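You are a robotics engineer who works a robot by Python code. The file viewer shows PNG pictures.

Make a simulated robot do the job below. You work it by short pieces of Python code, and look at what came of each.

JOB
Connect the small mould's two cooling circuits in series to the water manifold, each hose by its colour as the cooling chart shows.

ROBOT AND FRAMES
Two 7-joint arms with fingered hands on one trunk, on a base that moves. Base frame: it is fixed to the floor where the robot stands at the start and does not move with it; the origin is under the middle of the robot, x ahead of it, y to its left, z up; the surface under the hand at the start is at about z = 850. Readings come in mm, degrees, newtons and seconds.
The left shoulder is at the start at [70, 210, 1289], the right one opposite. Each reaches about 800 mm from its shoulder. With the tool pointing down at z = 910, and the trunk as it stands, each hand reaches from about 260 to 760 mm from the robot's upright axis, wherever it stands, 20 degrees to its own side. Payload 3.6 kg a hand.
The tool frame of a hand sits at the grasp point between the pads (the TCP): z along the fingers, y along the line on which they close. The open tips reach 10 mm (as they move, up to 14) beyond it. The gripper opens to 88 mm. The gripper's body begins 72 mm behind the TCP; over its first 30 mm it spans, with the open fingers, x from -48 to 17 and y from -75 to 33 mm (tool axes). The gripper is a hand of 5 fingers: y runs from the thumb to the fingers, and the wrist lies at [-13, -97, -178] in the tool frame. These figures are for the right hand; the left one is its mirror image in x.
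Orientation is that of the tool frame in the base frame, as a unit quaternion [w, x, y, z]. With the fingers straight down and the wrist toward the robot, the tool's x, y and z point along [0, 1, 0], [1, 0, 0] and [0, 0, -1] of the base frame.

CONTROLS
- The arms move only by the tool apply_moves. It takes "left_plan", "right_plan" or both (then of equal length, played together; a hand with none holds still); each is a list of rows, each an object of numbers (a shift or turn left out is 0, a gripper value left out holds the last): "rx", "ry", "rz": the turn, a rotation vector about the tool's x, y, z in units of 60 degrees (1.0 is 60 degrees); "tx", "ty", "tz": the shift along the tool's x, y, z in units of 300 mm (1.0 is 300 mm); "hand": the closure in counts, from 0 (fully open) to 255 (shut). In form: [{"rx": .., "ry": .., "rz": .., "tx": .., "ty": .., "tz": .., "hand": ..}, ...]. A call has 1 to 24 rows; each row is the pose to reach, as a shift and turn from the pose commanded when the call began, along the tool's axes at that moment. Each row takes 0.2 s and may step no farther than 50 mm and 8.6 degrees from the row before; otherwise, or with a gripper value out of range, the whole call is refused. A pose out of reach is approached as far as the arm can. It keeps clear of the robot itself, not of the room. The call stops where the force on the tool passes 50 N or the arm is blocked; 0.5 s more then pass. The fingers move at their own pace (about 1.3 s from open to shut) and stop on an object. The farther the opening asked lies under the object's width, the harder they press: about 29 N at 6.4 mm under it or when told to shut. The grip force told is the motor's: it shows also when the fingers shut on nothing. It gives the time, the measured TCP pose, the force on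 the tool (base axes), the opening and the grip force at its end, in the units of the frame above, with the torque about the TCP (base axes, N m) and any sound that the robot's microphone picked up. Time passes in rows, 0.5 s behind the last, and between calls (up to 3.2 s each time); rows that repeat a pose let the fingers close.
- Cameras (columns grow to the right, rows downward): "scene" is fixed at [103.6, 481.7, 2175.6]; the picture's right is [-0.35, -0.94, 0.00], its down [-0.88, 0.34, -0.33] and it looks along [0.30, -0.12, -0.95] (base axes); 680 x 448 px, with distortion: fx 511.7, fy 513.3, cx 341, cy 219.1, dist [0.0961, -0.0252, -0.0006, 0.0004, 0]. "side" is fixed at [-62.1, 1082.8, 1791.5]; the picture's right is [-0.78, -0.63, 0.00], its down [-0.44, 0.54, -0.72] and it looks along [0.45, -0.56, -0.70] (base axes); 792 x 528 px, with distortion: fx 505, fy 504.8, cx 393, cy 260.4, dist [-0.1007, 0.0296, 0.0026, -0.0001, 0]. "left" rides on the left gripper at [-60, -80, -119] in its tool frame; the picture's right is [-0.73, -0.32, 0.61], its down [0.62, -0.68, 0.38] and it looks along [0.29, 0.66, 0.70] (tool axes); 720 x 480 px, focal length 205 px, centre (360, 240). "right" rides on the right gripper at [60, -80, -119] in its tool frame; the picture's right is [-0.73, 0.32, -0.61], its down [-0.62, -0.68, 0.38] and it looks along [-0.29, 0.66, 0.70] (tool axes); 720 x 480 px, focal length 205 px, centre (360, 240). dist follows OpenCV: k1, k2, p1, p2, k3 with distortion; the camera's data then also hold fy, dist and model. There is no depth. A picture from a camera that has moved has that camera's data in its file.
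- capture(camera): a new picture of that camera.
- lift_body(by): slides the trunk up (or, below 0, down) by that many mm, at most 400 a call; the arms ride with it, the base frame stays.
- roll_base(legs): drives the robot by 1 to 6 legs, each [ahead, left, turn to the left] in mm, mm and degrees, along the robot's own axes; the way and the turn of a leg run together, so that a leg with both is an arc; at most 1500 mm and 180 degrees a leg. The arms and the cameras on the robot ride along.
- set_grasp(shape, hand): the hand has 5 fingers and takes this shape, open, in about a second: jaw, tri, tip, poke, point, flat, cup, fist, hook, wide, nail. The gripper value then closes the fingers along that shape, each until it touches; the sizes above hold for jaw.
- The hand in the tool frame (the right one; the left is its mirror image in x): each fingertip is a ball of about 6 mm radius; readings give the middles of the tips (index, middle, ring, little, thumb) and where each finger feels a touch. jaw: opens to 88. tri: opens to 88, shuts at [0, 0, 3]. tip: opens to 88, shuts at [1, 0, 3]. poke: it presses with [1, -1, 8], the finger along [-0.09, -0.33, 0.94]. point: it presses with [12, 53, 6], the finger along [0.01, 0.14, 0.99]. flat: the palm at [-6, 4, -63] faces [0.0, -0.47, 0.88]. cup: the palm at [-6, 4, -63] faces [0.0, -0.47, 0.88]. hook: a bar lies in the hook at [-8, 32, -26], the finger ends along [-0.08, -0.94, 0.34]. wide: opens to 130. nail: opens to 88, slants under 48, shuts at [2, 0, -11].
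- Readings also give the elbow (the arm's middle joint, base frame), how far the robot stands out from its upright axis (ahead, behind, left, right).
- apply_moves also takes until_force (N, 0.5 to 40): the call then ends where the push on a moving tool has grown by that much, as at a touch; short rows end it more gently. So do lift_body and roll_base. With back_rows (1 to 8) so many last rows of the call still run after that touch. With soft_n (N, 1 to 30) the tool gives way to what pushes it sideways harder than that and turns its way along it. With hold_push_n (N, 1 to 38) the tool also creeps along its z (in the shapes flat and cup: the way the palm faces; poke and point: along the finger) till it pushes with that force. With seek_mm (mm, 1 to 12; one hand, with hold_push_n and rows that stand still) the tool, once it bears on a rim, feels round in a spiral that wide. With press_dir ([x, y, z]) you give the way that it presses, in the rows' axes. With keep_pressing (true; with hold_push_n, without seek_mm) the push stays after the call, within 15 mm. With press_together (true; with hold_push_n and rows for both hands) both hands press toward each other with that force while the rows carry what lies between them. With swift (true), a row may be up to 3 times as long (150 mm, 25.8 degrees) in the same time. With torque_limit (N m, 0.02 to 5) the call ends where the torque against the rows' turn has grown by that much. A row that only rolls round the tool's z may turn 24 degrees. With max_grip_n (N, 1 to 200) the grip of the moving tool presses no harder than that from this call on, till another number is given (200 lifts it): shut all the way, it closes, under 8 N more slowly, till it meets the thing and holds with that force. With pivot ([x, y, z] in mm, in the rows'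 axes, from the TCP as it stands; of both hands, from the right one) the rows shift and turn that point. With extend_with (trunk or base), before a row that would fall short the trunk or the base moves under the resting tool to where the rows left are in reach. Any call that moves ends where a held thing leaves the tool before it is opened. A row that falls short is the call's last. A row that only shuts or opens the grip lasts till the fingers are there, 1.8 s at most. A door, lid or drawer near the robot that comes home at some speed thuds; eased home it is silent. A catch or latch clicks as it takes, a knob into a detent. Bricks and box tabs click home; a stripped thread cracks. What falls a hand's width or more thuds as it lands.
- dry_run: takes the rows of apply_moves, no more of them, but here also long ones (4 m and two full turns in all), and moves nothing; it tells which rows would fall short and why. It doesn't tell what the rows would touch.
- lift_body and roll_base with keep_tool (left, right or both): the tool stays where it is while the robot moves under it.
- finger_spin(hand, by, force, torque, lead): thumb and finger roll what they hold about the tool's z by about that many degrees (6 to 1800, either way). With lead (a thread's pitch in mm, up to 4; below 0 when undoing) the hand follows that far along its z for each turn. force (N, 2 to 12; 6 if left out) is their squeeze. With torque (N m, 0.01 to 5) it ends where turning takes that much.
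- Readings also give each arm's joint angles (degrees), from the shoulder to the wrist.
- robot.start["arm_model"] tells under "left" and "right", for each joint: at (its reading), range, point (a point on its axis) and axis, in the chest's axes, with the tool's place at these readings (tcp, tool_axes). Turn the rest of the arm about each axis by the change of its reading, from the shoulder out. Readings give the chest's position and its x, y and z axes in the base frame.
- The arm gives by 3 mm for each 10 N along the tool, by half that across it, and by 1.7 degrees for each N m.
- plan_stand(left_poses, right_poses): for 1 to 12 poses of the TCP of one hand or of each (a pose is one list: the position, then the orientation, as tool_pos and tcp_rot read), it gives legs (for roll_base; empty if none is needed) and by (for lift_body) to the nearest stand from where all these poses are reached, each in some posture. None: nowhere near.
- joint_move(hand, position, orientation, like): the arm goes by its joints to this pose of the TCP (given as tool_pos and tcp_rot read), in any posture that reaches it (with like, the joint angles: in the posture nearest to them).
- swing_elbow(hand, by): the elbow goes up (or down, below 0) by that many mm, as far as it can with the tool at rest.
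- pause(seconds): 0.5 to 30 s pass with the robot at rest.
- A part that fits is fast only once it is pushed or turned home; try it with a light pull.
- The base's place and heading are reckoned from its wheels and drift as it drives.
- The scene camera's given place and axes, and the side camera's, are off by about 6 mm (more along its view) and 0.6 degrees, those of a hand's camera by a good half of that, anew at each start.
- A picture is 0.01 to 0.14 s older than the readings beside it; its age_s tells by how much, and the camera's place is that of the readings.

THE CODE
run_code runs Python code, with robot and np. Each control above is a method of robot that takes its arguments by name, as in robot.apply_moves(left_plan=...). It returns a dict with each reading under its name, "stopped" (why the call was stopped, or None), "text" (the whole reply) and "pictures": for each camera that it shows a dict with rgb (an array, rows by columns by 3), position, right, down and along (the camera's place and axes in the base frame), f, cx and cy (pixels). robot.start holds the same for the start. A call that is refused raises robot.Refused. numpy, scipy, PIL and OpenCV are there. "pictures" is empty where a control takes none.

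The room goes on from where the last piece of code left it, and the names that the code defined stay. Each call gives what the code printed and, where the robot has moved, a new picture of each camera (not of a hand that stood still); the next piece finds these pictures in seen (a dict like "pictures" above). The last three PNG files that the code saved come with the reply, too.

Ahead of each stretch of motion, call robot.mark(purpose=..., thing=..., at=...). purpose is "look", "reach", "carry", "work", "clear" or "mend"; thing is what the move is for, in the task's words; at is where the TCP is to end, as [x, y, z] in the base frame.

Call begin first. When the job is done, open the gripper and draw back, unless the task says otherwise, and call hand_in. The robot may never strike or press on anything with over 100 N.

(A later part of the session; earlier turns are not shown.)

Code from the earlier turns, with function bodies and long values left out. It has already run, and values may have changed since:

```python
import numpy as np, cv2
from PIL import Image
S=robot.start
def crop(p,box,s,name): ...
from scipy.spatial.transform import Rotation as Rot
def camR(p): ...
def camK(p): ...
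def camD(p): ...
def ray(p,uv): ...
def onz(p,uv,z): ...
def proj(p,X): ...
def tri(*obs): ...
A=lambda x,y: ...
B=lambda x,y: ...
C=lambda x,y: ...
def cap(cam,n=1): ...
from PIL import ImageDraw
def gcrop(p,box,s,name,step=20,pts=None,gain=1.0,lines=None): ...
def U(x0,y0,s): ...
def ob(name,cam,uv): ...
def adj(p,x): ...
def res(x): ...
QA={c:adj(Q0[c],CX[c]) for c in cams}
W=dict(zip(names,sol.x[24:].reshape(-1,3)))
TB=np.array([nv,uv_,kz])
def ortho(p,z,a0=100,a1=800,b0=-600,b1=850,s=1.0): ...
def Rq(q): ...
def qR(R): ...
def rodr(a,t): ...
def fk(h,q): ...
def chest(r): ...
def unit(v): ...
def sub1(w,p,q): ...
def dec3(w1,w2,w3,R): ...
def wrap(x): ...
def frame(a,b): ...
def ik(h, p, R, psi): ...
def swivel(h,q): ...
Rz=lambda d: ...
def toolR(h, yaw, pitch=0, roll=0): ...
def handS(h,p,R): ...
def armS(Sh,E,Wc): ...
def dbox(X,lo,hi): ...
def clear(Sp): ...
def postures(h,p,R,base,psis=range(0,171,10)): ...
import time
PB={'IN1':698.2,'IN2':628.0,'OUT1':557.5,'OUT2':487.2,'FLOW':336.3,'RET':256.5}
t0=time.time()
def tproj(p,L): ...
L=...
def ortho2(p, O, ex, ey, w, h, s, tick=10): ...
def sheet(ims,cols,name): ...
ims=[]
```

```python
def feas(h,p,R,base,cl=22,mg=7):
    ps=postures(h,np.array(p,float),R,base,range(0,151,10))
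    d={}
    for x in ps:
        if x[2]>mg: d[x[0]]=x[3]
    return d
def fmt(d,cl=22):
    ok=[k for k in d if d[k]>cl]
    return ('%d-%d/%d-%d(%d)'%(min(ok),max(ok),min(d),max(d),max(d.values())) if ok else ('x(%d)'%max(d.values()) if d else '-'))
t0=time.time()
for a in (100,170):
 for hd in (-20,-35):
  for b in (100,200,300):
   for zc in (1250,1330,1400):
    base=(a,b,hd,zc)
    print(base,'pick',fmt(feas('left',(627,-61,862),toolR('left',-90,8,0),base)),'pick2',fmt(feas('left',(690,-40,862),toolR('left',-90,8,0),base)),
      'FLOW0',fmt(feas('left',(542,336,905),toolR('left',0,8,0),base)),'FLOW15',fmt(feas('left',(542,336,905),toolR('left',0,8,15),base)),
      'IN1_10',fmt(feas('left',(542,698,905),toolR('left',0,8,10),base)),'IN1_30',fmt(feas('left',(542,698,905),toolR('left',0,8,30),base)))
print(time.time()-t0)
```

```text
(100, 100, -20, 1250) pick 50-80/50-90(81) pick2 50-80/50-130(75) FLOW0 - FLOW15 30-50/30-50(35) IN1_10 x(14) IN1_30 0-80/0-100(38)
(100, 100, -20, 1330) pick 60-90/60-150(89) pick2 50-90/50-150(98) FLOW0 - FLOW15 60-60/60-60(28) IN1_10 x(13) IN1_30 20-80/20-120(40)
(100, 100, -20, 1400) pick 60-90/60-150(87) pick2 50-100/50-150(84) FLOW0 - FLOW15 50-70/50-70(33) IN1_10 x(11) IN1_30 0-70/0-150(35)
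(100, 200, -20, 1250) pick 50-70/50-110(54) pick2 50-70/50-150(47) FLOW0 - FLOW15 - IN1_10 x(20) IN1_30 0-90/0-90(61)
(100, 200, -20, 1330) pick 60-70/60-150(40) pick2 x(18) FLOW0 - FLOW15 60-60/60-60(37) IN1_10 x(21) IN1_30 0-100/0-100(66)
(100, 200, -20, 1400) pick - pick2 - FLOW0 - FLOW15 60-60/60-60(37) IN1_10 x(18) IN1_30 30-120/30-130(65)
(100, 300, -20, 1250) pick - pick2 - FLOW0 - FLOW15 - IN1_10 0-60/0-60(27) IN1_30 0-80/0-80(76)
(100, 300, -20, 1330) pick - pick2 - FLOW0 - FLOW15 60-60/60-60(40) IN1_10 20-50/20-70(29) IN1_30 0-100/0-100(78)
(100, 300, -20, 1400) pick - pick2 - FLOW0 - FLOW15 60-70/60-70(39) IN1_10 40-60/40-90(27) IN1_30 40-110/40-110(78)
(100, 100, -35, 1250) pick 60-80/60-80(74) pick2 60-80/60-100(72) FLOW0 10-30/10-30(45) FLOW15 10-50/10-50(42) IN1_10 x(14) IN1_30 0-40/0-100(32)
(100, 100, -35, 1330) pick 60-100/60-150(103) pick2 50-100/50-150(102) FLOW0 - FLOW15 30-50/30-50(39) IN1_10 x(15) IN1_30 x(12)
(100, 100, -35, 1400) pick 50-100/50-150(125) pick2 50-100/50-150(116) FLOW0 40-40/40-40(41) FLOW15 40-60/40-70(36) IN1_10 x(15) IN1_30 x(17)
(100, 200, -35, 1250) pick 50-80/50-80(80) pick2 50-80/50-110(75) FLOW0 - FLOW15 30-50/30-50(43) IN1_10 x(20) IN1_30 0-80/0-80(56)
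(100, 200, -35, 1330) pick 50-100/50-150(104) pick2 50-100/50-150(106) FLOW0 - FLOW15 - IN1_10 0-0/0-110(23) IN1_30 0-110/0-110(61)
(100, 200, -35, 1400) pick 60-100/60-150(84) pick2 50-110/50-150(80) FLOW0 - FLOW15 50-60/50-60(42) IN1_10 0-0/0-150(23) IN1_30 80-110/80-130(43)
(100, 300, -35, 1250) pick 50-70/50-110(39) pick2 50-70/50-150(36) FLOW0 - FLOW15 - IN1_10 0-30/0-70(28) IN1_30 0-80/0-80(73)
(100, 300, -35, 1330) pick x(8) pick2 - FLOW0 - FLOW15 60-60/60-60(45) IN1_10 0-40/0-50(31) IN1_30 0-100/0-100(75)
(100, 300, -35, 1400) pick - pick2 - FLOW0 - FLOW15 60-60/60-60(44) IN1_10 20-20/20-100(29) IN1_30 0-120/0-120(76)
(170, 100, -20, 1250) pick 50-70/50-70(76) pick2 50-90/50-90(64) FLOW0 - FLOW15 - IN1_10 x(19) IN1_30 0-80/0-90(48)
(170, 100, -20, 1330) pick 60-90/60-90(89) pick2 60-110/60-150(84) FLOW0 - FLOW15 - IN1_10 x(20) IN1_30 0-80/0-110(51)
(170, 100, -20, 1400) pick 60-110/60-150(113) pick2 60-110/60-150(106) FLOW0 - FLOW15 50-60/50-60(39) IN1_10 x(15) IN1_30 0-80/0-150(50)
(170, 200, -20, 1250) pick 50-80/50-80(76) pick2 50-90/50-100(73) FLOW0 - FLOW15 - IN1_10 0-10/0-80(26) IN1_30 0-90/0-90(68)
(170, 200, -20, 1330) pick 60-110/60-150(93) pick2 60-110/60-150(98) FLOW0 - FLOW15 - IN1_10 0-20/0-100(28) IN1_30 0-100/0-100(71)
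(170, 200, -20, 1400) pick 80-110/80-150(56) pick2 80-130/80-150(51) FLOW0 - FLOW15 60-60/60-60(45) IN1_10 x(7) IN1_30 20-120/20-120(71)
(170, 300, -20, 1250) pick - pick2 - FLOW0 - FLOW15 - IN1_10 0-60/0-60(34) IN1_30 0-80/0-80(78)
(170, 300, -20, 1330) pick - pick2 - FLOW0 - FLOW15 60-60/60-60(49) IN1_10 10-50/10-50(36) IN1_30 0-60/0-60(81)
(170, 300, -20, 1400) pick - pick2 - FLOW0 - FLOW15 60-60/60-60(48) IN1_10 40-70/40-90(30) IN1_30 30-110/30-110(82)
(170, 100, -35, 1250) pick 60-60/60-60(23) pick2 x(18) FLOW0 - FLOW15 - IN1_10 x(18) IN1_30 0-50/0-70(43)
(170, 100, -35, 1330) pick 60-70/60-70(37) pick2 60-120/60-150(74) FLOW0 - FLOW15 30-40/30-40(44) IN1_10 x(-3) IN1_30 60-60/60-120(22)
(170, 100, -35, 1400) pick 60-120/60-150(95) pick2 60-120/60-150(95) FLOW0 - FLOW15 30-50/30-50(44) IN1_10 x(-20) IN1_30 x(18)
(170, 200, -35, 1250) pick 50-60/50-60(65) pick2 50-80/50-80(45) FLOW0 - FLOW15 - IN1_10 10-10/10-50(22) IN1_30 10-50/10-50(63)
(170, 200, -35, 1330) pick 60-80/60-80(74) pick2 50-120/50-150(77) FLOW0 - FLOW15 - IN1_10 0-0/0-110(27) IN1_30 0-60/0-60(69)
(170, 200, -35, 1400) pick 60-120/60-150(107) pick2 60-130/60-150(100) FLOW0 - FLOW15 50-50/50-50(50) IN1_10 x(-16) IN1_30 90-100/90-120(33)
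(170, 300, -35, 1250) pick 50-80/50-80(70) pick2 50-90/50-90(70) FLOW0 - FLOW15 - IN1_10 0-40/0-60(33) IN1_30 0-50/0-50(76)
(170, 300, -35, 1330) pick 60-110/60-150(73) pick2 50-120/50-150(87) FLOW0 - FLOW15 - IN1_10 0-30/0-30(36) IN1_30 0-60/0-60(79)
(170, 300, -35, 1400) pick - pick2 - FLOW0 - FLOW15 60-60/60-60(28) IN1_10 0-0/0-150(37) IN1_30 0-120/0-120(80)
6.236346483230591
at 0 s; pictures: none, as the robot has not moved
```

```python
robot.mark(purpose='reach',thing='blue hose plug',at=[610,154,864])
r=robot.set_grasp(shape='tri',hand='left'); print(r['text'])
for a in (0,60,120):
 for hd in (-19.6,-35):
  for b in (-100,0,80):
   for zc in (1289,1400):
    base=(a,b,hd,zc)
    print(base,'pick',fmt(feas('left',(627,-61,862),toolR('left',-90,8,0),base)),'pick2',fmt(feas('left',(690,-40,862),toolR('left',-90,8,0),base)),
      *[('FLOW%d '%ro)+fmt(feas('left',(542,336,905),toolR('left',0,8,ro),base)) for ro in (0,10,20,30)],
      'IN1_30',fmt(feas('left',(542,698,905),toolR('left',0,8,30),base)))
```

```text
time: 0.9
left_tool_pos: [481.1, 317.5, 1254.7]
left_tcp_rot: [0.0, 0.707, 0.707, -0.001]
left_contact_force: [0.3, 0.0, 0.0]
left_wrist_torque: [0.02, 0.0, -0.02]
left_width: 86.3
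left_grip_force: 0.0
left_shape: tri
left_fingertips: [[-7.6, 48.1, 2.1], [7.0, 49.6, 2.1], [20.9, -7.0, -42.4], [30.5, -6.8, -47.4], [0.2, -50.6, 0.6]]
left_joint angles: [-12.3, 117.1, 25.6, 116.9, 94.7, -58.6, 42.7]
left_elbow: [128.1, 480.0, 1430.6]
right_tool_pos: [501.9, -104.5, 1222.0]
right_tcp_rot: [0.0, 0.707, 0.707, -0.002]
right_contact_force: [0.4, 0.0, 0.3]
right_wrist_torque: [0.03, -0.02, 0.0]
right_width: 87.6
right_grip_force: 0.0
right_shape: jaw
right_fingertips: [[4.9, 48.5, 2.6], [-9.2, 49.1, 2.8], [-23.4, 49.5, -0.3], [-36.3, 47.8, -15.4], [-0.2, -50.7, 0.8]]
right_joint angles: [123.8, 39.9, -107.6, 117.0, 78.5, -73.8, 79.0]
right_elbow: [285.1, -385.6, 1422.7]
trunk travel left (down, up): [-825.0, 115.0]
robot x, y, heading: [-1.4, -0.3, 0.1]
stands out: [566.0, 267.0, 556.0, 454.0]
chest position: [2.4, 1.6, 1288.6]
chest axes: [[1.0, 0.0, -0.0023], [0.0, 1.0, -0.0007], [0.0023, 0.0007, 1.0]]
(0, -100, -19.6, 1289) pick 50-150/50-150(78) pick2 50-60/50-150(64) FLOW0 x(-11) FLOW10 x(21) FLOW20 10-10/10-90(23) FLOW30 x(21) IN1_30 -
(0, -100, -19.6, 1400) pick 50-150/50-150(105) pick2 40-150/40-150(108) FLOW0 x(8) FLOW10 x(14) FLOW20 x(17) FLOW30 x(17) IN1_30 -
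(0, 0, -19.6, 1289) pick 50-70/50-150(67) pick2 50-60/50-150(47) FLOW0 - FLOW10 x(1) FLOW20 20-20/20-80(24) FLOW30 10-20/10-90(25) IN1_30 -
(0, 0, -19.6, 1400) pick 50-150/50-150(89) pick2 - FLOW0 x(17) FLOW10 x(16) FLOW20 x(21) FLOW30 x(19) IN1_30 -
(0, 80, -19.6, 1289) pick 50-60/50-150(48) pick2 x(21) FLOW0 - FLOW10 x(9) FLOW20 x(9) FLOW30 x(7) IN1_30 -
(0, 80, -19.6, 1400) pick - pick2 - FLOW0 x(17) FLOW10 50-50/50-70(22) FLOW20 50-50/50-90(22) FLOW30 x(20) IN1_30 -
(0, -100, -35, 1289) pick 60-150/60-150(60) pick2 50-70/50-150(81) FLOW0 0-10/0-70(29) FLOW10 0-20/0-80(28) FLOW20 0-10/0-90(27) FLOW30 0-10/0-100(25) IN1_30 -
(0, -100, -35, 1400) pick 40-150/40-150(128) pick2 40-150/40-150(126) FLOW0 x(16) FLOW10 x(21) FLOW20 20-20/20-130(23) FLOW30 x(21) IN1_30 -
(0, 0, -35, 1289) pick 50-70/50-150(90) pick2 50-70/50-150(78) FLOW0 0-30/0-50(33) FLOW10 0-30/0-60(32) FLOW20 0-30/0-80(31) FLOW30 0-20/0-90(29) IN1_30 -
(0, 0, -35, 1400) pick 50-150/50-150(105) pick2 40-150/40-150(107) FLOW0 x(20) FLOW10 40-40/40-90(23) FLOW20 40-40/40-100(22) FLOW30 30-30/30-110(23) IN1_30 -
(0, 80, -35, 1289) pick 50-70/50-150(81) pick2 50-70/50-150(66) FLOW0 30-40/30-40(30) FLOW10 0-40/0-60(34) FLOW20 0-40/0-70(34) FLOW30 0-30/0-70(32) IN1_30 -
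(0, 80, -35, 1400) pick 50-90/50-150(91) pick2 40-110/40-150(74) FLOW0 40-40/40-50(28) FLOW10 40-50/40-70(28) FLOW20 40-50/40-90(26) FLOW30 40-40/40-110(24) IN1_30 -
(60, -100, -19.6, 1289) pick 60-70/60-150(70) pick2 50-70/50-150(90) FLOW0 10-20/10-60(30) FLOW10 0-30/0-60(31) FLOW20 0-20/0-80(31) FLOW30 0-20/0-90(29) IN1_30 -
(60, -100, -19.6, 1400) pick 50-150/50-150(113) pick2 50-150/50-150(108) FLOW0 x(16) FLOW10 x(21) FLOW20 x(20) FLOW30 x(18) IN1_30 -
(60, 0, -19.6, 1289) pick 50-70/50-150(96) pick2 50-70/50-150(87) FLOW0 - FLOW10 20-40/20-50(31) FLOW20 10-40/10-70(32) FLOW30 0-30/0-90(33) IN1_30 -
(60, 0, -19.6, 1400) pick 50-90/50-150(106) pick2 50-90/50-150(92) FLOW0 x(20) FLOW10 50-50/50-70(22) FLOW20 50-50/50-100(22) FLOW30 x(19) IN1_30 -
(60, 80, -19.6, 1289) pick 50-70/50-150(82) pick2 50-70/50-150(70) FLOW0 - FLOW10 - FLOW20 30-30/30-70(31) FLOW30 20-40/20-80(31) IN1_30 x(19)
(60, 80, -19.6, 1400) pick 60-90/60-150(72) pick2 50-110/50-150(56) FLOW0 50-50/50-50(29) FLOW10 50-60/50-60(29) FLOW20 50-60/50-80(27) FLOW30 50-50/50-100(24) IN1_30 -
(60, -100, -35, 1289) pick 60-70/60-150(81) pick2 60-70/60-150(78) FLOW0 0-20/0-60(34) FLOW10 0-30/0-80(33) FLOW20 0-20/0-90(32) FLOW30 0-20/0-90(30) IN1_30 -
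(60, -100, -35, 1400) pick 40-150/40-150(142) pick2 40-150/40-150(121) FLOW0 20-30/20-150(29) FLOW10 20-20/20-130(28) FLOW20 10-10/10-130(30) FLOW30 10-10/10-120(28) IN1_30 -
(60, 0, -35, 1289) pick 60-80/60-150(94) pick2 50-80/50-150(108) FLOW0 0-40/0-40(39) FLOW10 0-40/0-60(38) FLOW20 0-40/0-80(37) FLOW30 0-30/0-90(34) IN1_30 -
(60, 0, -35, 1400) pick 50-90/50-150(126) pick2 50-90/50-150(119) FLOW0 40-40/40-50(27) FLOW10 40-40/40-80(26) FLOW20 x(14) FLOW30 20-20/20-110(30) IN1_30 -
(60, 80, -35, 1289) pick 60-90/60-110(92) pick2 50-90/50-150(102) FLOW0 20-40/20-40(39) FLOW10 0-50/0-50(41) FLOW20 0-50/0-70(40) FLOW30 0-40/0-80(38) IN1_30 x(-2)
(60, 80, -35, 1400) pick 50-90/50-150(116) pick2 50-100/50-150(112) FLOW0 40-40/40-40(35) FLOW10 40-60/40-60(33) FLOW20 40-60/40-90(31) FLOW30 40-50/40-100(27) IN1_30 -
(120, -100, -19.6, 1289) pick 60-80/60-150(97) pick2 60-80/60-150(94) FLOW0 0-30/0-50(38) FLOW10 0-30/0-70(36) FLOW20 0-30/0-80(35) FLOW30 0-20/0-90(33) IN1_30 -
(120, -100, -19.6, 1400) pick 50-150/50-150(132) pick2 50-90/50-150(118) FLOW0 x(21) FLOW10 40-40/40-100(23) FLOW20 40-40/40-110(22) FLOW30 x(20) IN1_30 -
(120, 0, -19.6, 1289) pick 60-90/60-110(95) pick2 50-90/50-150(107) FLOW0 - FLOW10 10-40/10-50(39) FLOW20 0-40/0-60(40) FLOW30 0-40/0-70(38) IN1_30 -
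(120, 0, -19.6, 1400) pick 60-100/60-150(115) pick2 50-100/50-150(117) FLOW0 - FLOW10 50-50/50-70(27) FLOW20 50-50/50-90(24) FLOW30 40-40/40-110(25) IN1_30 -
(120, 80, -19.6, 1289) pick 50-90/50-100(106) pick2 50-90/50-150(101) FLOW0 - FLOW10 - FLOW20 20-50/20-50(40) FLOW30 10-50/10-80(39) IN1_30 0-60/0-110(38)
(120, 80, -19.6, 1400) pick 60-100/60-150(103) pick2 60-100/60-150(99) FLOW0 - FLOW10 50-60/50-60(34) FLOW20 50-60/50-80(31) FLOW30 50-60/50-100(27) IN1_30 0-50/0-150(29)
(120, -100, -35, 1289) pick 60-80/60-150(105) pick2 60-80/60-150(104) FLOW0 0-30/0-60(38) FLOW10 0-30/0-70(37) FLOW20 0-30/0-70(36) FLOW30 0-20/0-70(34) IN1_30 -
(120, -100, -35, 1400) pick 50-150/50-150(118) pick2 40-150/40-150(117) FLOW0 x(-16) FLOW10 10-10/10-150(34) FLOW20 0-10/0-120(37) FLOW30 0-0/0-120(35) IN1_30 -
(120, 0, -35, 1289) pick 60-90/60-90(81) pick2 60-90/60-150(87) FLOW0 0-30/0-30(45) FLOW10 0-40/0-60(43) FLOW20 0-40/0-80(41) FLOW30 0-30/0-80(39) IN1_30 -
(120, 0, -35, 1400) pick 50-100/50-150(105) pick2 50-100/50-150(109) FLOW0 30-40/30-40(36) FLOW10 30-30/30-80(33) FLOW20 20-20/20-100(35) FLOW30 10-20/10-110(36) IN1_30 -
(120, 80, -35, 1289) pick 60-80/60-80(73) pick2 60-100/60-120(74) FLOW0 30-30/30-30(43) FLOW10 0-40/0-40(48) FLOW20 0-50/0-60(46) FLOW30 0-50/0-80(43) IN1_30 x(14)
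(120, 80, -35, 1400) pick 60-110/60-150(105) pick2 50-110/50-150(104) FLOW0 - FLOW10 40-50/40-50(37) FLOW20 40-60/40-80(34) FLOW30 30-30/30-100(34) IN1_30 -
at 1 s; pictures: scene, side
```

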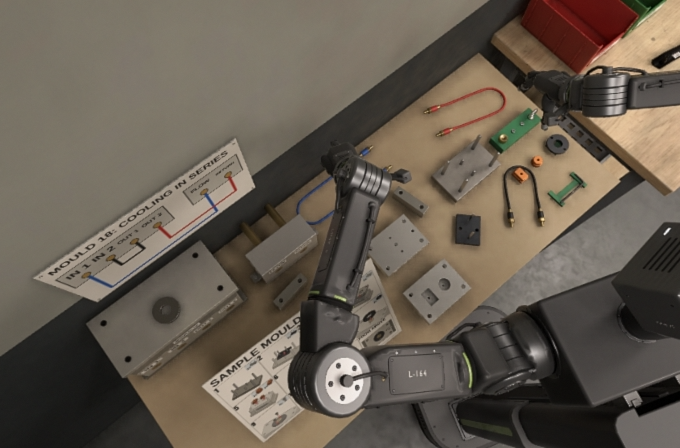

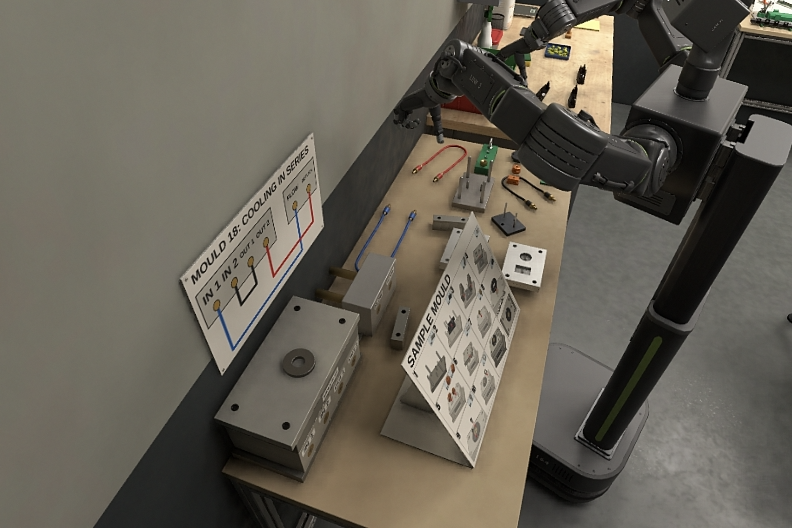

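```python
from scipy.spatial.transform import Slerp
from scipy.interpolate import CubicSpline, PchipInterpolator
last=r
REG=dict(R=np.eye(3),t=np.zeros(3))   # reckoned frame -> true start frame: X=R@x+t
def t2r(p,R=None):
    P=REG['R'].T@(TB.T@np.array(p,float)-REG['t'])
    return P if R is None else (P,REG['R'].T@TB.T@R)
def r2t(p,R=None):
    P=TB@(REG['R']@np.array(p,float)+REG['t'])
    return P if R is None else (P,TB@REG['R']@R)
def meas(h,r=None):
    r=r or last; return np.array(r[h+'_tool_pos'],float),Rq(r[h+'_tcp_rot'])
CMD={h:meas(h) for h in ('left','right')}
def cur(h): return r2t(*CMD[h])
def curve(h,wps,n=400):
    p0,R0=cur(h);P=[p0]+[np.array(w[0],float) for w in wps];Rs=[R0]+[w[1] for w in wps]
    d=[max(np.linalg.norm(P[i+1]-P[i]),np.degrees(Rot.from_matrix(Rs[i].T@Rs[i+1]).magnitude())*5.5,1e-3) for i in range(len(P)-1)]
    s=np.r_[0,np.cumsum(d)];ss=np.linspace(0,s[-1],n)
    PP=PchipInterpolator(s,np.array(P))(ss);RR=Slerp(s,Rot.from_matrix(np.array(Rs)))(ss)
    c=np.r_[0,np.cumsum(np.maximum(np.linalg.norm(np.diff(PP,axis=0),axis=1),np.degrees((RR[:-1].inv()*RR[1:]).magnitude())*50/8.6))]
    return PP,RR,c
def profile(n):
    v=np.minimum(1,np.minimum((np.arange(n)+1)/2.5,(n-np.arange(n))/3.)); return np.cumsum(v)/v.sum(),v.max()/v.sum()
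def nrows(c,vmax):
    n=1
    while profile(n)[1]*c[-1]>vmax: n+=1
    return n
def sample(cv,n):
    PP,RR,c=cv;f,_=profile(n);idx=np.interp(f*c[-1],c+np.arange(len(c))*1e-9,np.arange(len(c)))
    idx[-1]=len(c)-1
    Rr=Slerp(np.arange(len(c)),RR)(idx).as_matrix()
    return [(np.array([np.interp(i,np.arange(len(c)),PP[:,k]) for k in range(3)]),Rr[j]) for j,i in enumerate(idx)]
def torows(h,poses,hand=None):
    p0,R0=CMD[h];rows=[]
    for i,(p,R) in enumerate(poses):
        p,R=t2r(p,R);t=R0.T@(p-p0)/300;rv=np.degrees(Rot.from_matrix(R0.T@R).as_rotvec())/60
        row=dict(tx=float(t[0]),ty=float(t[1]),tz=float(t[2]),rx=float(rv[0]),ry=float(rv[1]),rz=float(rv[2]))
        hv=hand[i] if isinstance(hand,(list,np.ndarray)) else hand
        if hv is not None: row['hand']=float(hv)
        rows.append(row)
    return rows
def plan(paths,vmax=46,n=None):
    cv={h:curve(h,w) for h,w in paths.items()};n=n or max(nrows(c[2],vmax) for c in cv.values())
    return {h:sample(c,n) for h,c in cv.items()}
def status(r,hs=('left','right')):
    print('t',r['time'],'stopped',r['stopped'],'trunk',r['chest position'],'base',r['robot x, y, heading'])
    for h in hs:
        p,R=r2t(*meas(h,r));q=r[h+'_joint angles']
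        print(h,'T',p,'F',TB@np.array(r[h+'_contact_force']),'w',r[h+'_width'],'g',r[h+'_grip_force'],'q',q,'sw',round(swivel(h,q)),'clr',{k:round(v) for k,v in armclear(h,r).items()})
    known=set(S.keys())
    for k in r:
        if k not in known: print('  ',k,':',r[k])
def armclear(h,r):
    cp,cR=chest(r);p,R,P,_=fk(h,r[h+'_joint angles']);P=np.array([r2t(cR@x+cp) for x in P]);pm,Rm=r2t(*meas(h,r));P+=pm-r2t(cR@p+cp)
    return clear(np.r_[armS(P[1],P[3],P[5]),handS(h,pm,Rm)])
def run(pl,hand={},dry=False,**kw):
    global last
    args={h+'_plan':torows(h,ps,hand.get(h)) for h,ps in pl.items()}
    if dry:
        r=robot.dry_run(**args); print(r['text']); return r
    r=robot.apply_moves(**args,**kw);last=r
    for h,ps in pl.items():
        tgt=t2r(*ps[-1]);m=meas(h,r)
        free=r['stopped'] is None and not any(k in kw for k in('hold_push_n','soft_n','seek_mm'))
        CMD[h]=tgt if free else m
        print(h,'rows',len(ps),'off',TB@(m[0]-tgt[0]),round(np.degrees(Rot.from_matrix(m[1].T@tgt[1]).magnitude()),2))
    status(r,list(pl)); return r
Rpick=toolR('left',-91.5,8,0)
pl=plan({'left':[((600,10,1080),toolR('left',-97,4,0)),((627,-55,960),Rpick)]})
print(len(pl['left']));run(pl,dry=True)
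```

```text
10
left hand would fall short: row 8, 9, 10 (row 8: joint 1, 2 at its end (1 is at the shoulder); short by 30.0 mm and 1.0 degrees; another posture of the arm reaches the last pose; with extend_with the robot looks for a place from which the rows are in reach)
left fingertips at the last pose, as now bent (base frame): [[656.0, 167.0, 960.0], [653.0, 180.0, 957.0], [592.0, 182.0, 1000.0], [589.0, 192.0, 1004.0], [560.0, 143.0, 960.0]]
at 1 s; pictures: scene, side
```

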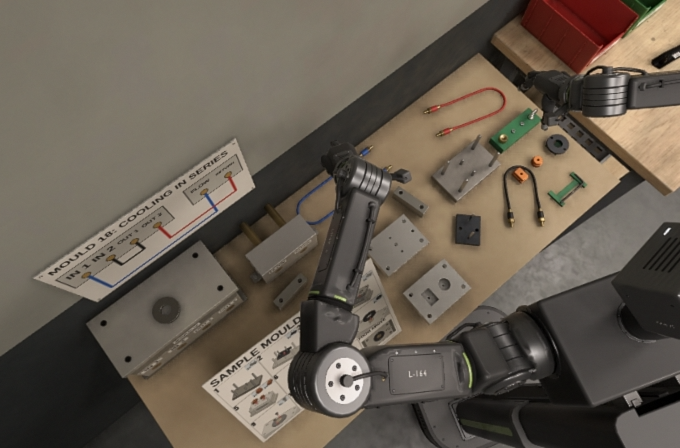

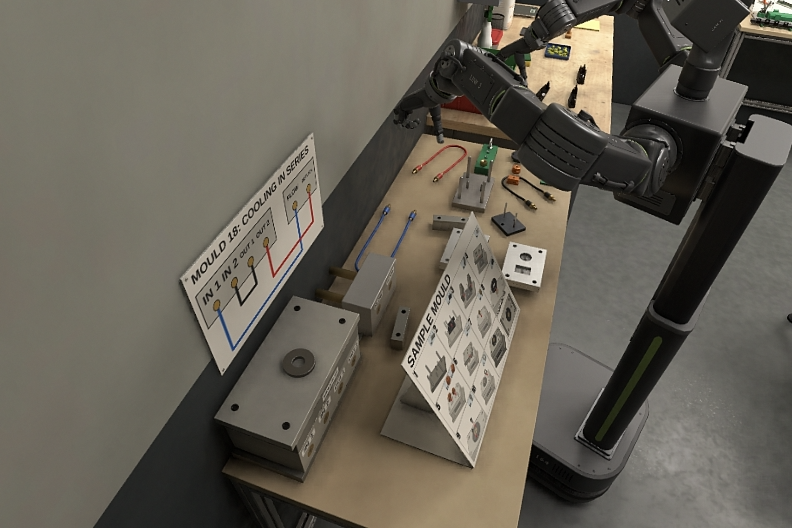

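```python
def baseof(r=None):
    r=r or last;cp,cR=chest(r);p,R=r2t(cp,cR);hd=np.degrees(np.arctan2(R[1,0],R[0,0]));c=p-Rz(hd)@[3.5,1.5,0];return (c[0],c[1],hd,c[2])
def jpath(h,q0,q1,base,n=11,show=True):
    a,b,hd,zc=base;Rb=Rz(hd);c=np.array([a,b,zc])+Rb@[3.5,1.5,0];mn=1e9
    for t in np.linspace(0,1,n):
        p,R,P,_=fk(h,q0+(q1-q0)*t);P=P@Rb.T+c;p=Rb@p+c;R=Rb@R
        cl=clear(np.r_[armS(P[1],P[3],P[5]),handS(h,p,R)]);mn=min(mn,min(cl.values()))
        if show: print(p,'z',R[:,2],'E',P[3],{k:round(v) for k,v in cl.items()})
    return mn
b0=baseof();print(b0)
for tgt in [(627,-55,960),(627,-61,862)]:
  for x in postures('left',np.array(tgt,float),Rpick,b0,range(40,111,10)): print(x[0],x[1],round(x[2]),round(x[3]),x[4])
  print()
q0=np.array(last['left_joint angles'])
cand=[x for x in postures('left',np.array((615,-50,980.)),Rpick,b0,[65]) if x[1][4]>0]
print(cand);jpath('left',q0,cand[0][1],b0)
for x in postures('left',np.array((542,336,905.)),toolR('left',0,8,15),(130,50,-28,1289),range(0,80,10)): print(x[0],x[1],round(x[2]),round(x[3]),x[4])
```

```text
(np.float64(-1.0027309674929317), np.float64(0.46317448853611287), np.float64(-19.598401021816358), np.float64(1288.6))
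40 [ 105.7   20.3 -146.8   89.7   51.5  -36.4  121.6] 0 135 [ 438.8  165.  1345.7]
40 [ 105.7   20.3 -146.8   89.7 -128.5   36.4  -58.4] 0 135 [ 438.8  165.  1345.7]
50 [ 101.1   25.8 -137.7   89.7   50.2  -42.   114.4] 9 121 [ 442.   189.5 1323.6]
50 [ 101.1   25.8 -137.7   89.7 -129.8   42.   -65.6] 9 121 [ 442.   189.5 1323.6]
60 [  95.4   30.4 -127.7   89.7   48.   -47.4  107.7] 19 102 [ 442.2  210.5 1298. ]
60 [  95.4   30.4 -127.7   89.7 -131.9   47.4  -72.3] 19 102 [ 442.2  210.5 1298. ]
70 [  88.5   34.1 -116.8   89.7   45.3  -52.7  101.2] 28 82 [ 439.3  227.4 1269.7]
70 [  88.5   34.1 -116.8   89.7 -134.7   52.7  -78.8] 28 82 [ 439.3  227.4 1269.7]
80 [  80.6   36.6 -105.    89.7   42.   -57.7   94.9] 23 56 [ 433.4  239.8 1239.5]
80 [  80.6   36.6 -105.    89.7 -138.    57.7  -85.1] 23 56 [ 433.4  239.8 1239.5]
90 [ 72.1  37.6 -92.5  89.7  38.2 -62.3  88.5] 19 24 [ 424.8  247.2 1208.3]
90 [  72.1   37.6  -92.5   89.7 -141.8   62.3  -91.5] 19 24 [ 424.8  247.2 1208.3]
100 [ 63.5  37.2 -80.   89.7  34.1 -66.6  82. ] 14 -6 [ 413.6  249.3 1177.2]
100 [  63.5   37.2  -80.    89.7 -145.9   66.6  -98. ] 14 -6 [ 413.6  249.3 1177.2]
110 [ 55.3  35.3 -67.9  89.7  29.6 -70.4  75.4] 11 -28 [ 400.3  246.3 1147. ]
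110 [  55.3   35.3  -67.9   89.7 -150.4   70.4 -104.6] 11 -28 [ 400.3  246.3 1147. ]

40 [  89.8   15.7 -146.    75.5   41.9  -33.6  128.5] 1 87 [ 441.1  138.5 1264.5]
40 [  89.8   15.7 -146.    75.5 -138.1   33.6  -51.5] 1 87 [ 441.1  138.5 1264.5]
50 [  85.9   20.4 -136.8   75.5   40.7  -37.7  120.4] 10 67 [ 441.1  160.5 1247.3]
50 [  85.9   20.4 -136.8   75.5 -139.3   37.7  -59.6] 10 67 [ 441.1  160.5 1247.3]
60 [  81.1   24.3 -126.9   75.5   38.7  -41.7  112.9] 20 45 [ 438.1  179.8 1227.5]
60 [  81.1   24.3 -126.9   75.5 -141.3   41.8  -67.1] 20 45 [ 438.1  179.8 1227.5]
70 [  75.4   27.5 -116.4   75.5   36.1  -45.6  105.7] 31 22 [ 432.1  196.  1205.6]
70 [  75.4   27.5 -116.4   75.5 -143.9   45.6  -74.3] 20 22 [ 432.1  196.  1205.6]
80 [  69.1   29.6 -105.4   75.5   33.1  -49.1   98.7] 32 -2 [ 423.3  208.4 1182.2]
80 [  69.1   29.6 -105.4   75.5 -146.9   49.1  -81.3] 17 -2 [ 423.3  208.4 1182.2]
90 [ 62.3  30.6 -93.9  75.5  29.6 -52.4  91.8] 29 -24 [ 412.   216.7 1158.1]
90 [  62.3   30.6  -93.9   75.5 -150.3   52.4  -88.2] 14 -24 [ 412.   216.7 1158.1]
100 [ 55.3  30.4 -82.4  75.5  25.9 -55.3  84.9] 26 -37 [ 398.6  220.7 1134. ]
100 [  55.3   30.4  -82.4   75.5 -154.1   55.3  -95.1] 10 -37 [ 398.6  220.7 1134. ]
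110 [ 48.6  29.1 -71.   75.5  21.9 -57.9  78. ] 23 -36 [ 383.4  220.2 1110.7]
110 [  48.6   29.1  -71.    75.5 -158.1   57.9 -102. ] 6 -36 [ 383.4  220.2 1110.7]

[(65, array([  95.5,   34.5, -123.1,   95.2,   47.4,  -52.4,  105.4]), np.float64(23.935686946139867), np.float64(102.17766821883637), array([ 439.1,  230.9, 1299.5]))]
[ 555.6  139.3 1257.2] z [ 0. -0. -1.] E [ 279.9  408.  1431.2] {'sign': 190, 'mould': 387, 'man': 309, 'wall': 137}
[ 575.3  197.2 1229.9] z [-0.  -0.1 -1. ] E [ 262.2  436.9 1392.7] {'sign': 178, 'mould': 315, 'man': 272, 'wall': 124}
[ 586.2  228.9 1185.8] z [-0.  -0.3 -1. ] E [ 256.   453.3 1347.5] {'sign': 156, 'mould': 250, 'man': 228, 'wall': 120}
[ 592.8  229.3 1133. ] z [-0.1 -0.4 -0.9] E [ 262.4  456.3 1301.5] {'sign': 135, 'mould': 204, 'man': 175, 'wall': 111}
[ 596.7  200.1 1081.4] z [-0.1 -0.5 -0.9] E [ 280.6  446.2 1260.6] {'sign': 101, 'mould': 196, 'man': 124, 'wall': 105}
[ 597.2  149.3 1038.2] z [-0.2 -0.5 -0.8] E [ 308.   424.4 1230. ] {'sign': 64, 'mould': 223, 'man': 80, 'wall': 101}
[ 593.4   88.3 1006.5] z [-0.2 -0.5 -0.8] E [ 340.8  393.1 1213.5] {'sign': 41, 'mould': 247, 'man': 81, 'wall': 103}
[587.2  29.8 985.4] z [-0.2 -0.5 -0.8] E [ 374.6  355.2 1212.9] {'sign': 37, 'mould': 240, 'man': 123, 'wall': 107}
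[583.8 -16.1 973.1] z [-0.2 -0.4 -0.9] E [ 404.8  313.8 1228.3] {'sign': 46, 'mould': 246, 'man': 167, 'wall': 112}
[590.9 -43.2 969.7] z [-0.1 -0.3 -0.9] E [ 427.3  271.6 1258.1] {'sign': 68, 'mould': 275, 'man': 201, 'wall': 109}
[615.1 -49.9 979.9] z [-0.  -0.1 -1. ] E [ 439.1  231.  1299.4] {'sign': 102, 'mould': 322, 'man': 218, 'wall': 88}
0 [ -56.5  135.6  -24.9  131.6   30.8  -37.1 -135.8] 9 46 [ 563.9  310.9 1384.2]
0 [ -56.5  135.6  -24.9  131.6 -149.1   37.1   44.2] 9 46 [ 563.9  310.9 1384.2]
10 [ -50.9  127.5  -24.6  131.6   36.5  -42.3 -148. ] 12 44 [ 544.9  352.  1381.1]
10 [ -50.9  127.5  -24.6  131.6 -143.5   42.3   32. ] 12 44 [ 544.9  352.  1381.1]
20 [ -44.1  119.4  -25.8  131.6   40.1  -48.1 -158.3] 12 40 [ 521.8  390.  1372.1]
20 [ -44.1  119.4  -25.8  131.6 -139.9   48.1   21.7] 12 40 [ 521.8  390.  1372.1]
30 [ -34.4  111.5  -30.   131.6   42.1  -54.2 -167.2] 5 37 [ 495.3  423.8 1357.4]
30 [ -34.4  111.5  -30.   131.6 -137.9   54.2   12.7] 12 37 [ 495.3  423.8 1357.4]
40 [ 162.7   75.8  138.3  131.6 -137.1   60.5    4.6] 7 32 [ 466.2  452.2 1337.3]
40 [ -17.3  104.2  -41.7  131.6 -137.1   60.5    4.6] 12 32 [ 466.2  452.2 1337.3]
50 [  20.5   99.2  -74.3  131.6 -137.4   66.8   -3. ] 12 28 [ 435.3  474.5 1312.7]
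60 [  73.4  100.6 -122.   131.6   41.4  -73.1  169.6] 2 17 [ 403.6  490.  1284.1]
60 [  73.4  100.6 -122.   131.6 -138.6   73.1  -10.4] 8 17 [ 403.6  490.  1284.1]
70 [ 100.9  106.9 -144.3  131.6   39.5  -79.1  162.3] 2 6 [ 372.1  498.1 1252.5]
70 [ 100.9  106.9 -144.3  131.6 -140.5   79.1  -17.7] 2 6 [ 372.1  498.1 1252.5]
at 1 s; pictures: none, as the robot has not moved
```

```python
def famA(x,q2max=78): return x[1][0]>25 and x[1][1]<q2max and x[1][2]<0 and x[1][5]<0
def famA2(x,q2max=78): return x[1][0]>25 and x[1][1]<q2max and x[1][2]<0
t0=time.time();RES=[]
h='left';port='FLOW'
for roll in (15,30,45):
  R=toolR(h,0,8,roll);p=np.array([542,PB[port],905.])
  for a in (120,200):
    for hd in (-45,-25,0,20):
      for db in range(-400,301,100):
        for zc in (1200,1300,1400):
          ps=[x for x in postures(h,p,R,(a,PB[port]+db,hd,zc),range(30,101,10)) if x[2]>8 and famA2(x)]
          if ps:
            x=max(ps,key=lambda x:x[3]); RES.append((round(x[3]),roll,a,hd,db,zc,x[0],np.round(x[1]).tolist(),sorted(set(y[0] for y in ps if y[3]>20))))
RES.sort(key=lambda x:-x[0]);print(time.time()-t0)
for roll in (15,30,45):
  for a in (120,200):
    for hd in (-45,-25,0,20):
        o=[x for x in RES if x[2]==a and x[3]==hd and x[1]==roll and x[0]>20]
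        for x in o[:4]: print(x)
```

```text
5, 100, 1300, 50, [96.0, 6.0, -138.0, 98.0, 94.0, -66.0, -155.0], [50])
(42, 15, 120, -25, 100, 1200, 50, [110.0, 11.0, -132.0, 108.0, 102.0, -72.0, -157.0], [50])
(35, 15, 120, 0, 0, 1300, 50, [95.0, -7.0, -136.0, 93.0, -90.0, 66.0, 11.0], [50])
(34, 15, 120, 0, -100, 1300, 60, [92.0, 16.0, -132.0, 106.0, -107.0, 73.0, 10.0], [60])
(34, 15, 120, 0, -100, 1400, 60, [78.0, 11.0, -135.0, 90.0, -114.0, 66.0, 9.0], [60, 70])
(33, 15, 120, 0, 0, 1200, 50, [108.0, -1.0, -128.0, 102.0, -82.0, 73.0, 9.0], [40, 50])
(24, 15, 120, 20, -100, 1300, 50, [94.0, -12.0, -135.0, 88.0, -95.0, 65.0, -4.0], [50])
(22, 15, 120, 20, -200, 1300, 50, [96.0, 4.0, -137.0, 95.0, -103.0, 63.0, -8.0], [50])
(21, 15, 120, 20, -100, 1400, 60, [75.0, -13.0, -137.0, 70.0, -106.0, 65.0, -8.0], [60])
(46, 15, 200, -45, 200, 1400, 60, [77.0, 8.0, -135.0, 87.0, 87.0, -65.0, -138.0], [60, 70])
(46, 15, 200, -45, 300, 1300, 50, [92.0, -4.0, -135.0, 78.0, 111.0, -69.0, -150.0], [50])
(45, 15, 200, -45, 300, 1200, 40, [110.0, -4.0, -137.0, 88.0, 124.0, -70.0, -153.0], [40])
(43, 15, 200, -45, 300, 1400, 60, [73.0, -6.0, -133.0, 58.0, 100.0, -70.0, -155.0], [60])
(51, 15, 200, -25, 100, 1300, 50, [97.0, -1.0, -138.0, 108.0, 93.0, -63.0, -139.0], [50, 60])
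(50, 15, 200, -25, 100, 1200, 50, [111.0, 4.0, -130.0, 118.0, 103.0, -69.0, -142.0], [40, 50])
(50, 15, 200, -25, 100, 1400, 60, [78.0, -1.0, -138.0, 92.0, 81.0, -65.0, -142.0], [60, 70])
(47, 15, 200, -25, -200, 1400, 50, [64.0, 61.0, -136.0, 123.0, 32.0, -72.0, -151.0], [50])
(44, 15, 200, 0, 0, 1300, 50, [97.0, -11.0, -137.0, 107.0, 87.0, -65.0, -152.0], [50])
(43, 15, 200, 0, 0, 1200, 50, [111.0, -5.0, -126.0, 117.0, 97.0, -71.0, -155.0], [40, 50])
(42, 15, 200, 0, -100, 1200, 50, [113.0, 12.0, -134.0, 131.0, 85.0, -70.0, -155.0], [50])
(29, 15, 200, 0, -300, 1400, 60, [69.0, 54.0, -129.0, 112.0, -144.0, 68.0, -0.0], [60])
(36, 15, 200, 20, -100, 1300, 50, [97.0, -12.0, -136.0, 106.0, -101.0, 65.0, 13.0], [50, 60])
(33, 15, 200, 20, -100, 1200, 50, [111.0, -6.0, -126.0, 115.0, -90.0, 70.0, 9.0], [40, 50])
(32, 15, 200, 20, -100, 1400, 70, [73.0, -6.0, -133.0, 90.0, -118.0, 73.0, 7.0], [70])
(31, 15, 200, 20, -200, 1300, 60, [92.0, 12.0, -133.0, 113.0, -116.0, 72.0, 4.0], [60])
(49, 30, 120, -45, 100, 1400, 60, [75.0, 42.0, -134.0, 108.0, 54.0, -56.0, -135.0], [60, 70, 80])
(47, 30, 120, -45, 0, 1400, 60, [62.0, 63.0, -125.0, 117.0, 40.0, -59.0, -142.0], [60, 70])
(47, 30, 120, -45, 100, 1300, 70, [84.0, 53.0, -126.0, 124.0, 61.0, -69.0, -140.0], [60, 70])
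(47, 30, 120, -45, 200, 1200, 60, [108.0, 34.0, -130.0, 117.0, 89.0, -66.0, -142.0], [60])
(43, 30, 120, -25, 0, 1300, 60, [94.0, 38.0, -137.0, 122.0, 62.0, -61.0, -148.0], [60, 70])
(43, 30, 120, -25, 0, 1400, 60, [77.0, 33.0, -135.0, 106.0, 53.0, -55.0, -148.0], [60, 70, 80])
(43, 30, 120, -25, 100, 1300, 60, [92.0, 20.0, -132.0, 108.0, 75.0, -60.0, -148.0], [60, 70])
(42, 30, 120, -25, 100, 1200, 60, [106.0, 24.0, -127.0, 118.0, 87.0, -66.0, -151.0], [50, 60])
(34, 30, 120, 0, 0, 1300, 50, [97.0, 2.0, -137.0, 101.0, -98.0, 51.0, 16.0], [50, 60, 70])
(33, 30, 120, 0, 0, 1400, 60, [78.0, 2.0, -135.0, 85.0, -110.0, 52.0, 13.0], [60, 70, 80, 90])
(32, 30, 120, 0, -100, 1400, 60, [78.0, 20.0, -135.0, 96.0, -120.0, 52.0, 9.0], [60, 70, 80])
(32, 30, 120, 0, 0, 1200, 50, [111.0, 7.0, -130.0, 111.0, -87.0, 57.0, 11.0], [40, 50, 60])
(24, 30, 120, 20, -100, 1300, 50, [96.0, -4.0, -136.0, 93.0, -96.0, 49.0, -6.0], [50])
(23, 30, 120, 20, -100, 1400, 60, [77.0, -4.0, -135.0, 77.0, -106.0, 50.0, -9.0], [60])
(21, 30, 120, 20, -200, 1300, 50, [97.0, 12.0, -138.0, 98.0, -101.0, 47.0, -15.0], [50])
(21, 30, 120, 20, -100, 1200, 40, [115.0, -4.0, -135.0, 103.0, -79.0, 48.0, -11.0], [40])
(48, 30, 200, -45, 300, 1200, 50, [109.0, 8.0, -130.0, 102.0, 104.0, -60.0, -138.0], [40, 50, 60])
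(48, 30, 200, -45, 300, 1300, 50, [96.0, 3.0, -136.0, 93.0, 95.0, -54.0, -135.0], [50, 60, 70])
(47, 30, 200, -45, 300, 1400, 70, [72.0, 6.0, -125.0, 77.0, 77.0, -61.0, -140.0], [60, 70, 80, 90])
(36, 30, 200, -45, -100, 1400, 40, [29.0, 75.0, -107.0, 128.0, 16.0, -62.0, -136.0], [40])
(48, 30, 200, -25, -100, 1400, 60, [67.0, 52.0, -136.0, 123.0, 30.0, -62.0, -141.0], [60, 70, 80])
(48, 30, 200, -25, 100, 1200, 40, [120.0, 5.0, -138.0, 128.0, 91.0, -47.0, -132.0], [40, 50, 60])
(48, 30, 200, -25, 200, 1200, 60, [103.0, 2.0, -121.0, 108.0, 94.0, -67.0, -140.0], [30, 40, 50, 60])
(48, 30, 200, -25, 200, 1300, 60, [91.0, -2.0, -129.0, 98.0, 84.0, -61.0, -138.0], [50, 60, 70])
(44, 30, 200, 0, 0, 1300, 50, [98.0, -2.0, -139.0, 115.0, 72.0, -52.0, -144.0], [50, 60, 70])
(42, 30, 200, 0, 0, 1200, 60, [106.0, 9.0, -123.0, 125.0, 82.0, -65.0, -151.0], [30, 40, 50, 60])
(42, 30, 200, 0, 100, 1300, 60, [91.0, -13.0, -129.0, 99.0, 81.0, -60.0, -151.0], [60, 70])
(41, 30, 200, 0, -100, 1300, 60, [93.0, 24.0, -138.0, 126.0, 57.0, -61.0, -153.0], [60, 70])
(34, 30, 200, 20, -100, 1300, 50, [98.0, -2.0, -138.0, 111.0, -109.0, 50.0, 14.0], [50, 60, 70])
(34, 30, 200, 20, 0, 1300, 60, [92.0, -15.0, -129.0, 100.0, -103.0, 59.0, 15.0], [60, 70])
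(32, 30, 200, 20, 0, 1200, 50, [111.0, -13.0, -122.0, 110.0, -87.0, 57.0, 12.0], [50, 60])
(32, 30, 200, 20, 0, 1400, 70, [73.0, -14.0, -134.0, 85.0, -114.0, 59.0, 10.0], [70, 80, 90])
(45, 45, 120, -45, 100, 1400, 60, [69.0, 51.0, -131.0, 112.0, 33.0, -46.0, -127.0], [60, 70, 80, 90])
(45, 45, 120, -45, 200, 1200, 70, [100.0, 47.0, -124.0, 126.0, 69.0, -62.0, -136.0], [60, 70, 80])
(45, 45, 120, -45, 200, 1300, 60, [92.0, 38.0, -135.0, 116.0, 57.0, -49.0, -127.0], [60, 70, 80, 90])
(44, 45, 120, -45, 100, 1300, 70, [80.0, 63.0, -125.0, 129.0, 44.0, -58.0, -137.0], [70, 80, 90])
(40, 45, 120, -25, 100, 1300, 60, [92.0, 29.0, -135.0, 115.0, 58.0, -47.0, -139.0], [60, 70, 80, 90])
(39, 45, 120, -25, 100, 1200, 70, [99.0, 38.0, -122.0, 125.0, 70.0, -60.0, -148.0], [60, 70, 80])
(39, 45, 120, -25, 100, 1400, 60, [77.0, 24.0, -135.0, 99.0, 49.0, -41.0, -138.0], [60, 70, 80, 90, 100])
(39, 45, 120, -25, 200, 1200, 80, [88.0, 23.0, -107.0, 108.0, 73.0, -69.0, -150.0], [50, 60, 70, 80])
(30, 45, 120, 0, 100, 1300, 50, [95.0, -6.0, -136.0, 93.0, 82.0, -37.0, -161.0], [50, 60, 70, 80])
(29, 45, 120, 0, 0, 1300, 60, [91.0, 16.0, -132.0, 106.0, 68.0, -43.0, -164.0], [60, 70, 80])
(29, 45, 120, 0, 0, 1400, 60, [77.0, 11.0, -135.0, 90.0, -119.0, 37.0, 16.0], [60, 70, 80])
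(28, 45, 120, 0, 0, 1200, 50, [111.0, 15.0, -134.0, 116.0, -95.0, 40.0, 13.0], [50, 60, 70])
(45, 45, 200, -45, 300, 1400, 60, [77.0, 9.0, -135.0, 88.0, 60.0, -44.0, -118.0], [60, 70, 80, 90, 100])
(44, 45, 200, -45, 100, 1400, 100, [27.0, 53.0, -86.0, 119.0, 22.0, -68.0, -141.0], [100])
(37, 45, 200, -45, 300, 1300, 50, [97.0, 8.0, -139.0, 104.0, 70.0, -43.0, -114.0], [50, 60])
(32, 45, 200, -45, 300, 1200, 50, [111.0, 13.0, -133.0, 114.0, 83.0, -48.0, -120.0], [50])
(46, 45, 200, -25, 200, 1300, 50, [97.0, -1.0, -138.0, 108.0, 65.0, -42.0, -118.0], [50, 60, 70, 80, 90])
(45, 45, 200, -25, 0, 1400, 70, [64.0, 43.0, -131.0, 119.0, 24.0, -54.0, -132.0], [70, 80, 90, 100])
(45, 45, 200, -25, 200, 1200, 50, [111.0, 4.0, -130.0, 118.0, 80.0, -46.0, -126.0], [40, 50, 60, 70])
(45, 45, 200, -25, 200, 1400, 70, [73.0, 5.0, -131.0, 92.0, 53.0, -49.0, -129.0], [60, 70, 80, 90, 100])
(39, 45, 200, 0, 0, 1300, 60, [92.0, 14.0, -136.0, 121.0, 52.0, -47.0, -141.0], [60, 70, 80, 90])
(39, 45, 200, 0, 100, 1200, 80, [89.0, 8.0, -109.0, 117.0, 71.0, -69.0, -151.0], [40, 50, 60, 70, 80])
(39, 45, 200, 0, 100, 1300, 60, [91.0, -5.0, -131.0, 107.0, 65.0, -47.0, -140.0], [50, 60, 70, 80, 90])
(38, 45, 200, 0, 0, 1200, 50, [113.0, 13.0, -134.0, 131.0, 69.0, -43.0, -143.0], [50, 60, 70, 80])
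(31, 45, 200, 20, 0, 1300, 50, [97.0, -11.0, -137.0, 106.0, 70.0, -36.0, -158.0], [50, 60, 70, 80])
(28, 45, 200, 20, 0, 1200, 50, [111.0, -5.0, -126.0, 116.0, -95.0, 41.0, 15.0], [40, 50, 60, 70])
(27, 45, 200, 20, 0, 1400, 70, [73.0, -6.0, -133.0, 90.0, -122.0, 43.0, 12.0], [70, 80])
(26, 45, 200, 20, -100, 1300, 60, [92.0, 13.0, -134.0, 113.0, -117.0, 42.0, 8.0], [60])
at 1 s; pictures: none, as the robot has not moved
```

```python
b1=(b0[0],b0[1],b0[2],1398.6)
q0=np.array(last['left_joint angles'])
def linedev(h,q0,q1,n=21):
    P=np.array([fk(h,q0+(q1-q0)*t)[0] for t in np.linspace(0,1,n)]);e=unit(P[-1]-P[0]);d=P-P[0]
    s=np.clip(d@e,0,np.linalg.norm(P[-1]-P[0]))
    return round(np.linalg.norm(d-np.outer(s,e),axis=1).max()),round(min(P[0,2],P[-1,2])-P[:,2].min())
for tgt in [(615,-50,1000),(580,-50,1000),(540,-50,1050),(500,-50,1080)]:
  for x in postures('left',np.array(tgt,float),Rpick,b1,[60,70,80,90]):
    if x[1][4]<0: print(tgt,x[0],x[1],round(x[2]),round(jpath('left',q0,x[1],b1,21,False)),linedev('left',q0,x[1]))
x=[x for x in postures('left',np.array((580,-50,1000.)),Rpick,b1,[70]) if x[1][4]<0][0]
jpath('left',q0,x[1],b1)
for x in postures('left',np.array((627,-61,862.)),Rpick,b1,range(50,111,10)):
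    if x[1][4]<0:print(x[0],x[1],round(x[2]),round(x[3]),x[4])
```

```text
(615, -50, 1000) 60 [  85.9   28.4 -127.9   84.7 -141.7   45.1  -65.6] 19 13 (218, 10)
(615, -50, 1000) 70 [  79.5   32.  -117.2   84.7 -143.9   49.3  -73. ] 20 10 (216, 6)
(615, -50, 1000) 80 [  72.1   34.4 -105.6   84.7 -146.6   53.2  -80.3] 17 9 (214, 3)
(615, -50, 1000) 90 [  64.2   35.5  -93.6   84.7 -149.7   56.9  -87.4] 14 9 (212, 1)
(580, -50, 1000) 60 [  87.1   29.3 -129.7   93.  -146.    50.   -58.7] 17 27 (197, 9)
(580, -50, 1000) 70 [  80.3   33.3 -119.1   93.  -147.9   54.1  -66.6] 16 25 (195, 6)
(580, -50, 1000) 80 [  72.4   36.1 -107.5   93.  -150.3   57.9  -74.3] 14 24 (193, 4)
(580, -50, 1000) 90 [  63.7   37.5  -95.3   93.  -153.2   61.4  -81.8] 11 23 (191, 2)
(540, -50, 1050) 60 [  95.7   31.7 -131.6  107.7 -143.9   57.7  -54.7] 15 48 (157, 9)
(540, -50, 1050) 70 [  88.    36.3 -121.1  107.7 -145.7   62.5  -62.5] 18 47 (156, 7)
(540, -50, 1050) 80 [  78.9   39.7 -109.4  107.7 -148.1   67.   -70.1] 14 48 (154, 5)
(540, -50, 1050) 90 [  68.8   41.5  -96.6  107.7 -151.    71.2  -77.7] 10 48 (153, 4)
(500, -50, 1080) 60 [ 100.9   31.8 -132.5  118.3 -142.6   64.   -50. ] 15 63 (145, 9)
(500, -50, 1080) 70 [  92.8   36.9 -122.5  118.3 -144.3   69.2  -57.6] 12 65 (131, 8)
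(500, -50, 1080) 80 [  83.2   40.7 -111.   118.3 -146.7   74.2  -65.2] 7 65 (130, 7)
(500, -50, 1080) 90 [  72.3   42.8  -98.3  118.3 -149.8   78.8  -72.9] 2 65 (129, 7)
[ 555.6  139.3 1367.2] z [ 0. -0. -1.] E [ 279.9  408.  1541.2] {'sign': 280, 'mould': 465, 'man': 416, 'wall': 137}
[ 628.5  214.2 1366.9] z [ 0.4  0.1 -0.9] E [ 264.7  436.1 1501.4] {'sign': 310, 'mould': 420, 'man': 409, 'wall': 76}
[ 673.6  262.8 1355.6] z [ 0.6  0.3 -0.7] E [ 259.   452.3 1455.5] {'sign': 261, 'mould': 386, 'man': 398, 'wall': 45}
[ 699.3  265.8 1332. ] z [ 0.8  0.3 -0.4] E [ 263.7  455.8 1408.2] {'sign': 211, 'mould': 336, 'man': 346, 'wall': 33}
[ 707.3  217.7 1298.2] z [ 1.   0.2 -0.1] E [ 278.5  446.6 1364.5] {'sign': 181, 'mould': 284, 'man': 288, 'wall': 25}
[ 691.   129.4 1255.5] z [ 1.  -0.2  0.1] E [ 301.5  425.8 1328.6] {'sign': 144, 'mould': 273, 'man': 250, 'wall': 41}
[ 645.4   27.5 1201.9] z [ 0.8 -0.6  0.2] E [ 330.1  395.2 1304. ] {'sign': 112, 'mould': 302, 'man': 233, 'wall': 87}
[ 580.8  -53.2 1135.1] z [ 0.3 -0.9  0.1] E [ 361.1  357.4 1292.8] {'sign': 91, 'mould': 306, 'man': 236, 'wall': 119}
[ 528.7  -87.2 1061.6] z [-0.1 -1.  -0.3] E [ 390.8  314.9 1295.7] {'sign': 86, 'mould': 303, 'man': 243, 'wall': 151}
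[ 525.1  -76.  1004.9] z [-0.3 -0.6 -0.7] E [ 416.2  270.3 1312. ] {'sign': 100, 'mould': 322, 'man': 223, 'wall': 168}
[580.  -50.1 999.9] z [-0.  -0.1 -1. ] E [ 434.4  225.8 1339.9] {'sign': 124, 'mould': 357, 'man': 224, 'wall': 123}
50 [  66.4   11.1 -135.2   47.3 -142.6   27.3  -60.3] 12 88 [ 405.1  121.2 1258.8]
60 [  63.4   13.6 -125.3   47.3 -145.6   29.7  -67.3] 18 75 [ 401.7  133.3 1248.5]
70 [  59.9   15.6 -115.2   47.3 -148.9   31.9  -74. ] 15 62 [ 396.4  143.6 1237.1]
80 [  56.1   16.9 -105.    47.3 -152.5   33.9  -80.6] 12 50 [ 389.3  151.8 1225. ]
90 [  52.    17.6  -94.5   47.3 -156.3   35.7  -87.1] 8 40 [ 380.8  157.7 1212.5]
100 [  47.9   17.6  -84.1   47.3 -160.2   37.2  -93.5] 4 33 [ 371.  161. 1200.]
at 1 s; pictures: none, as the robot has not moved
```

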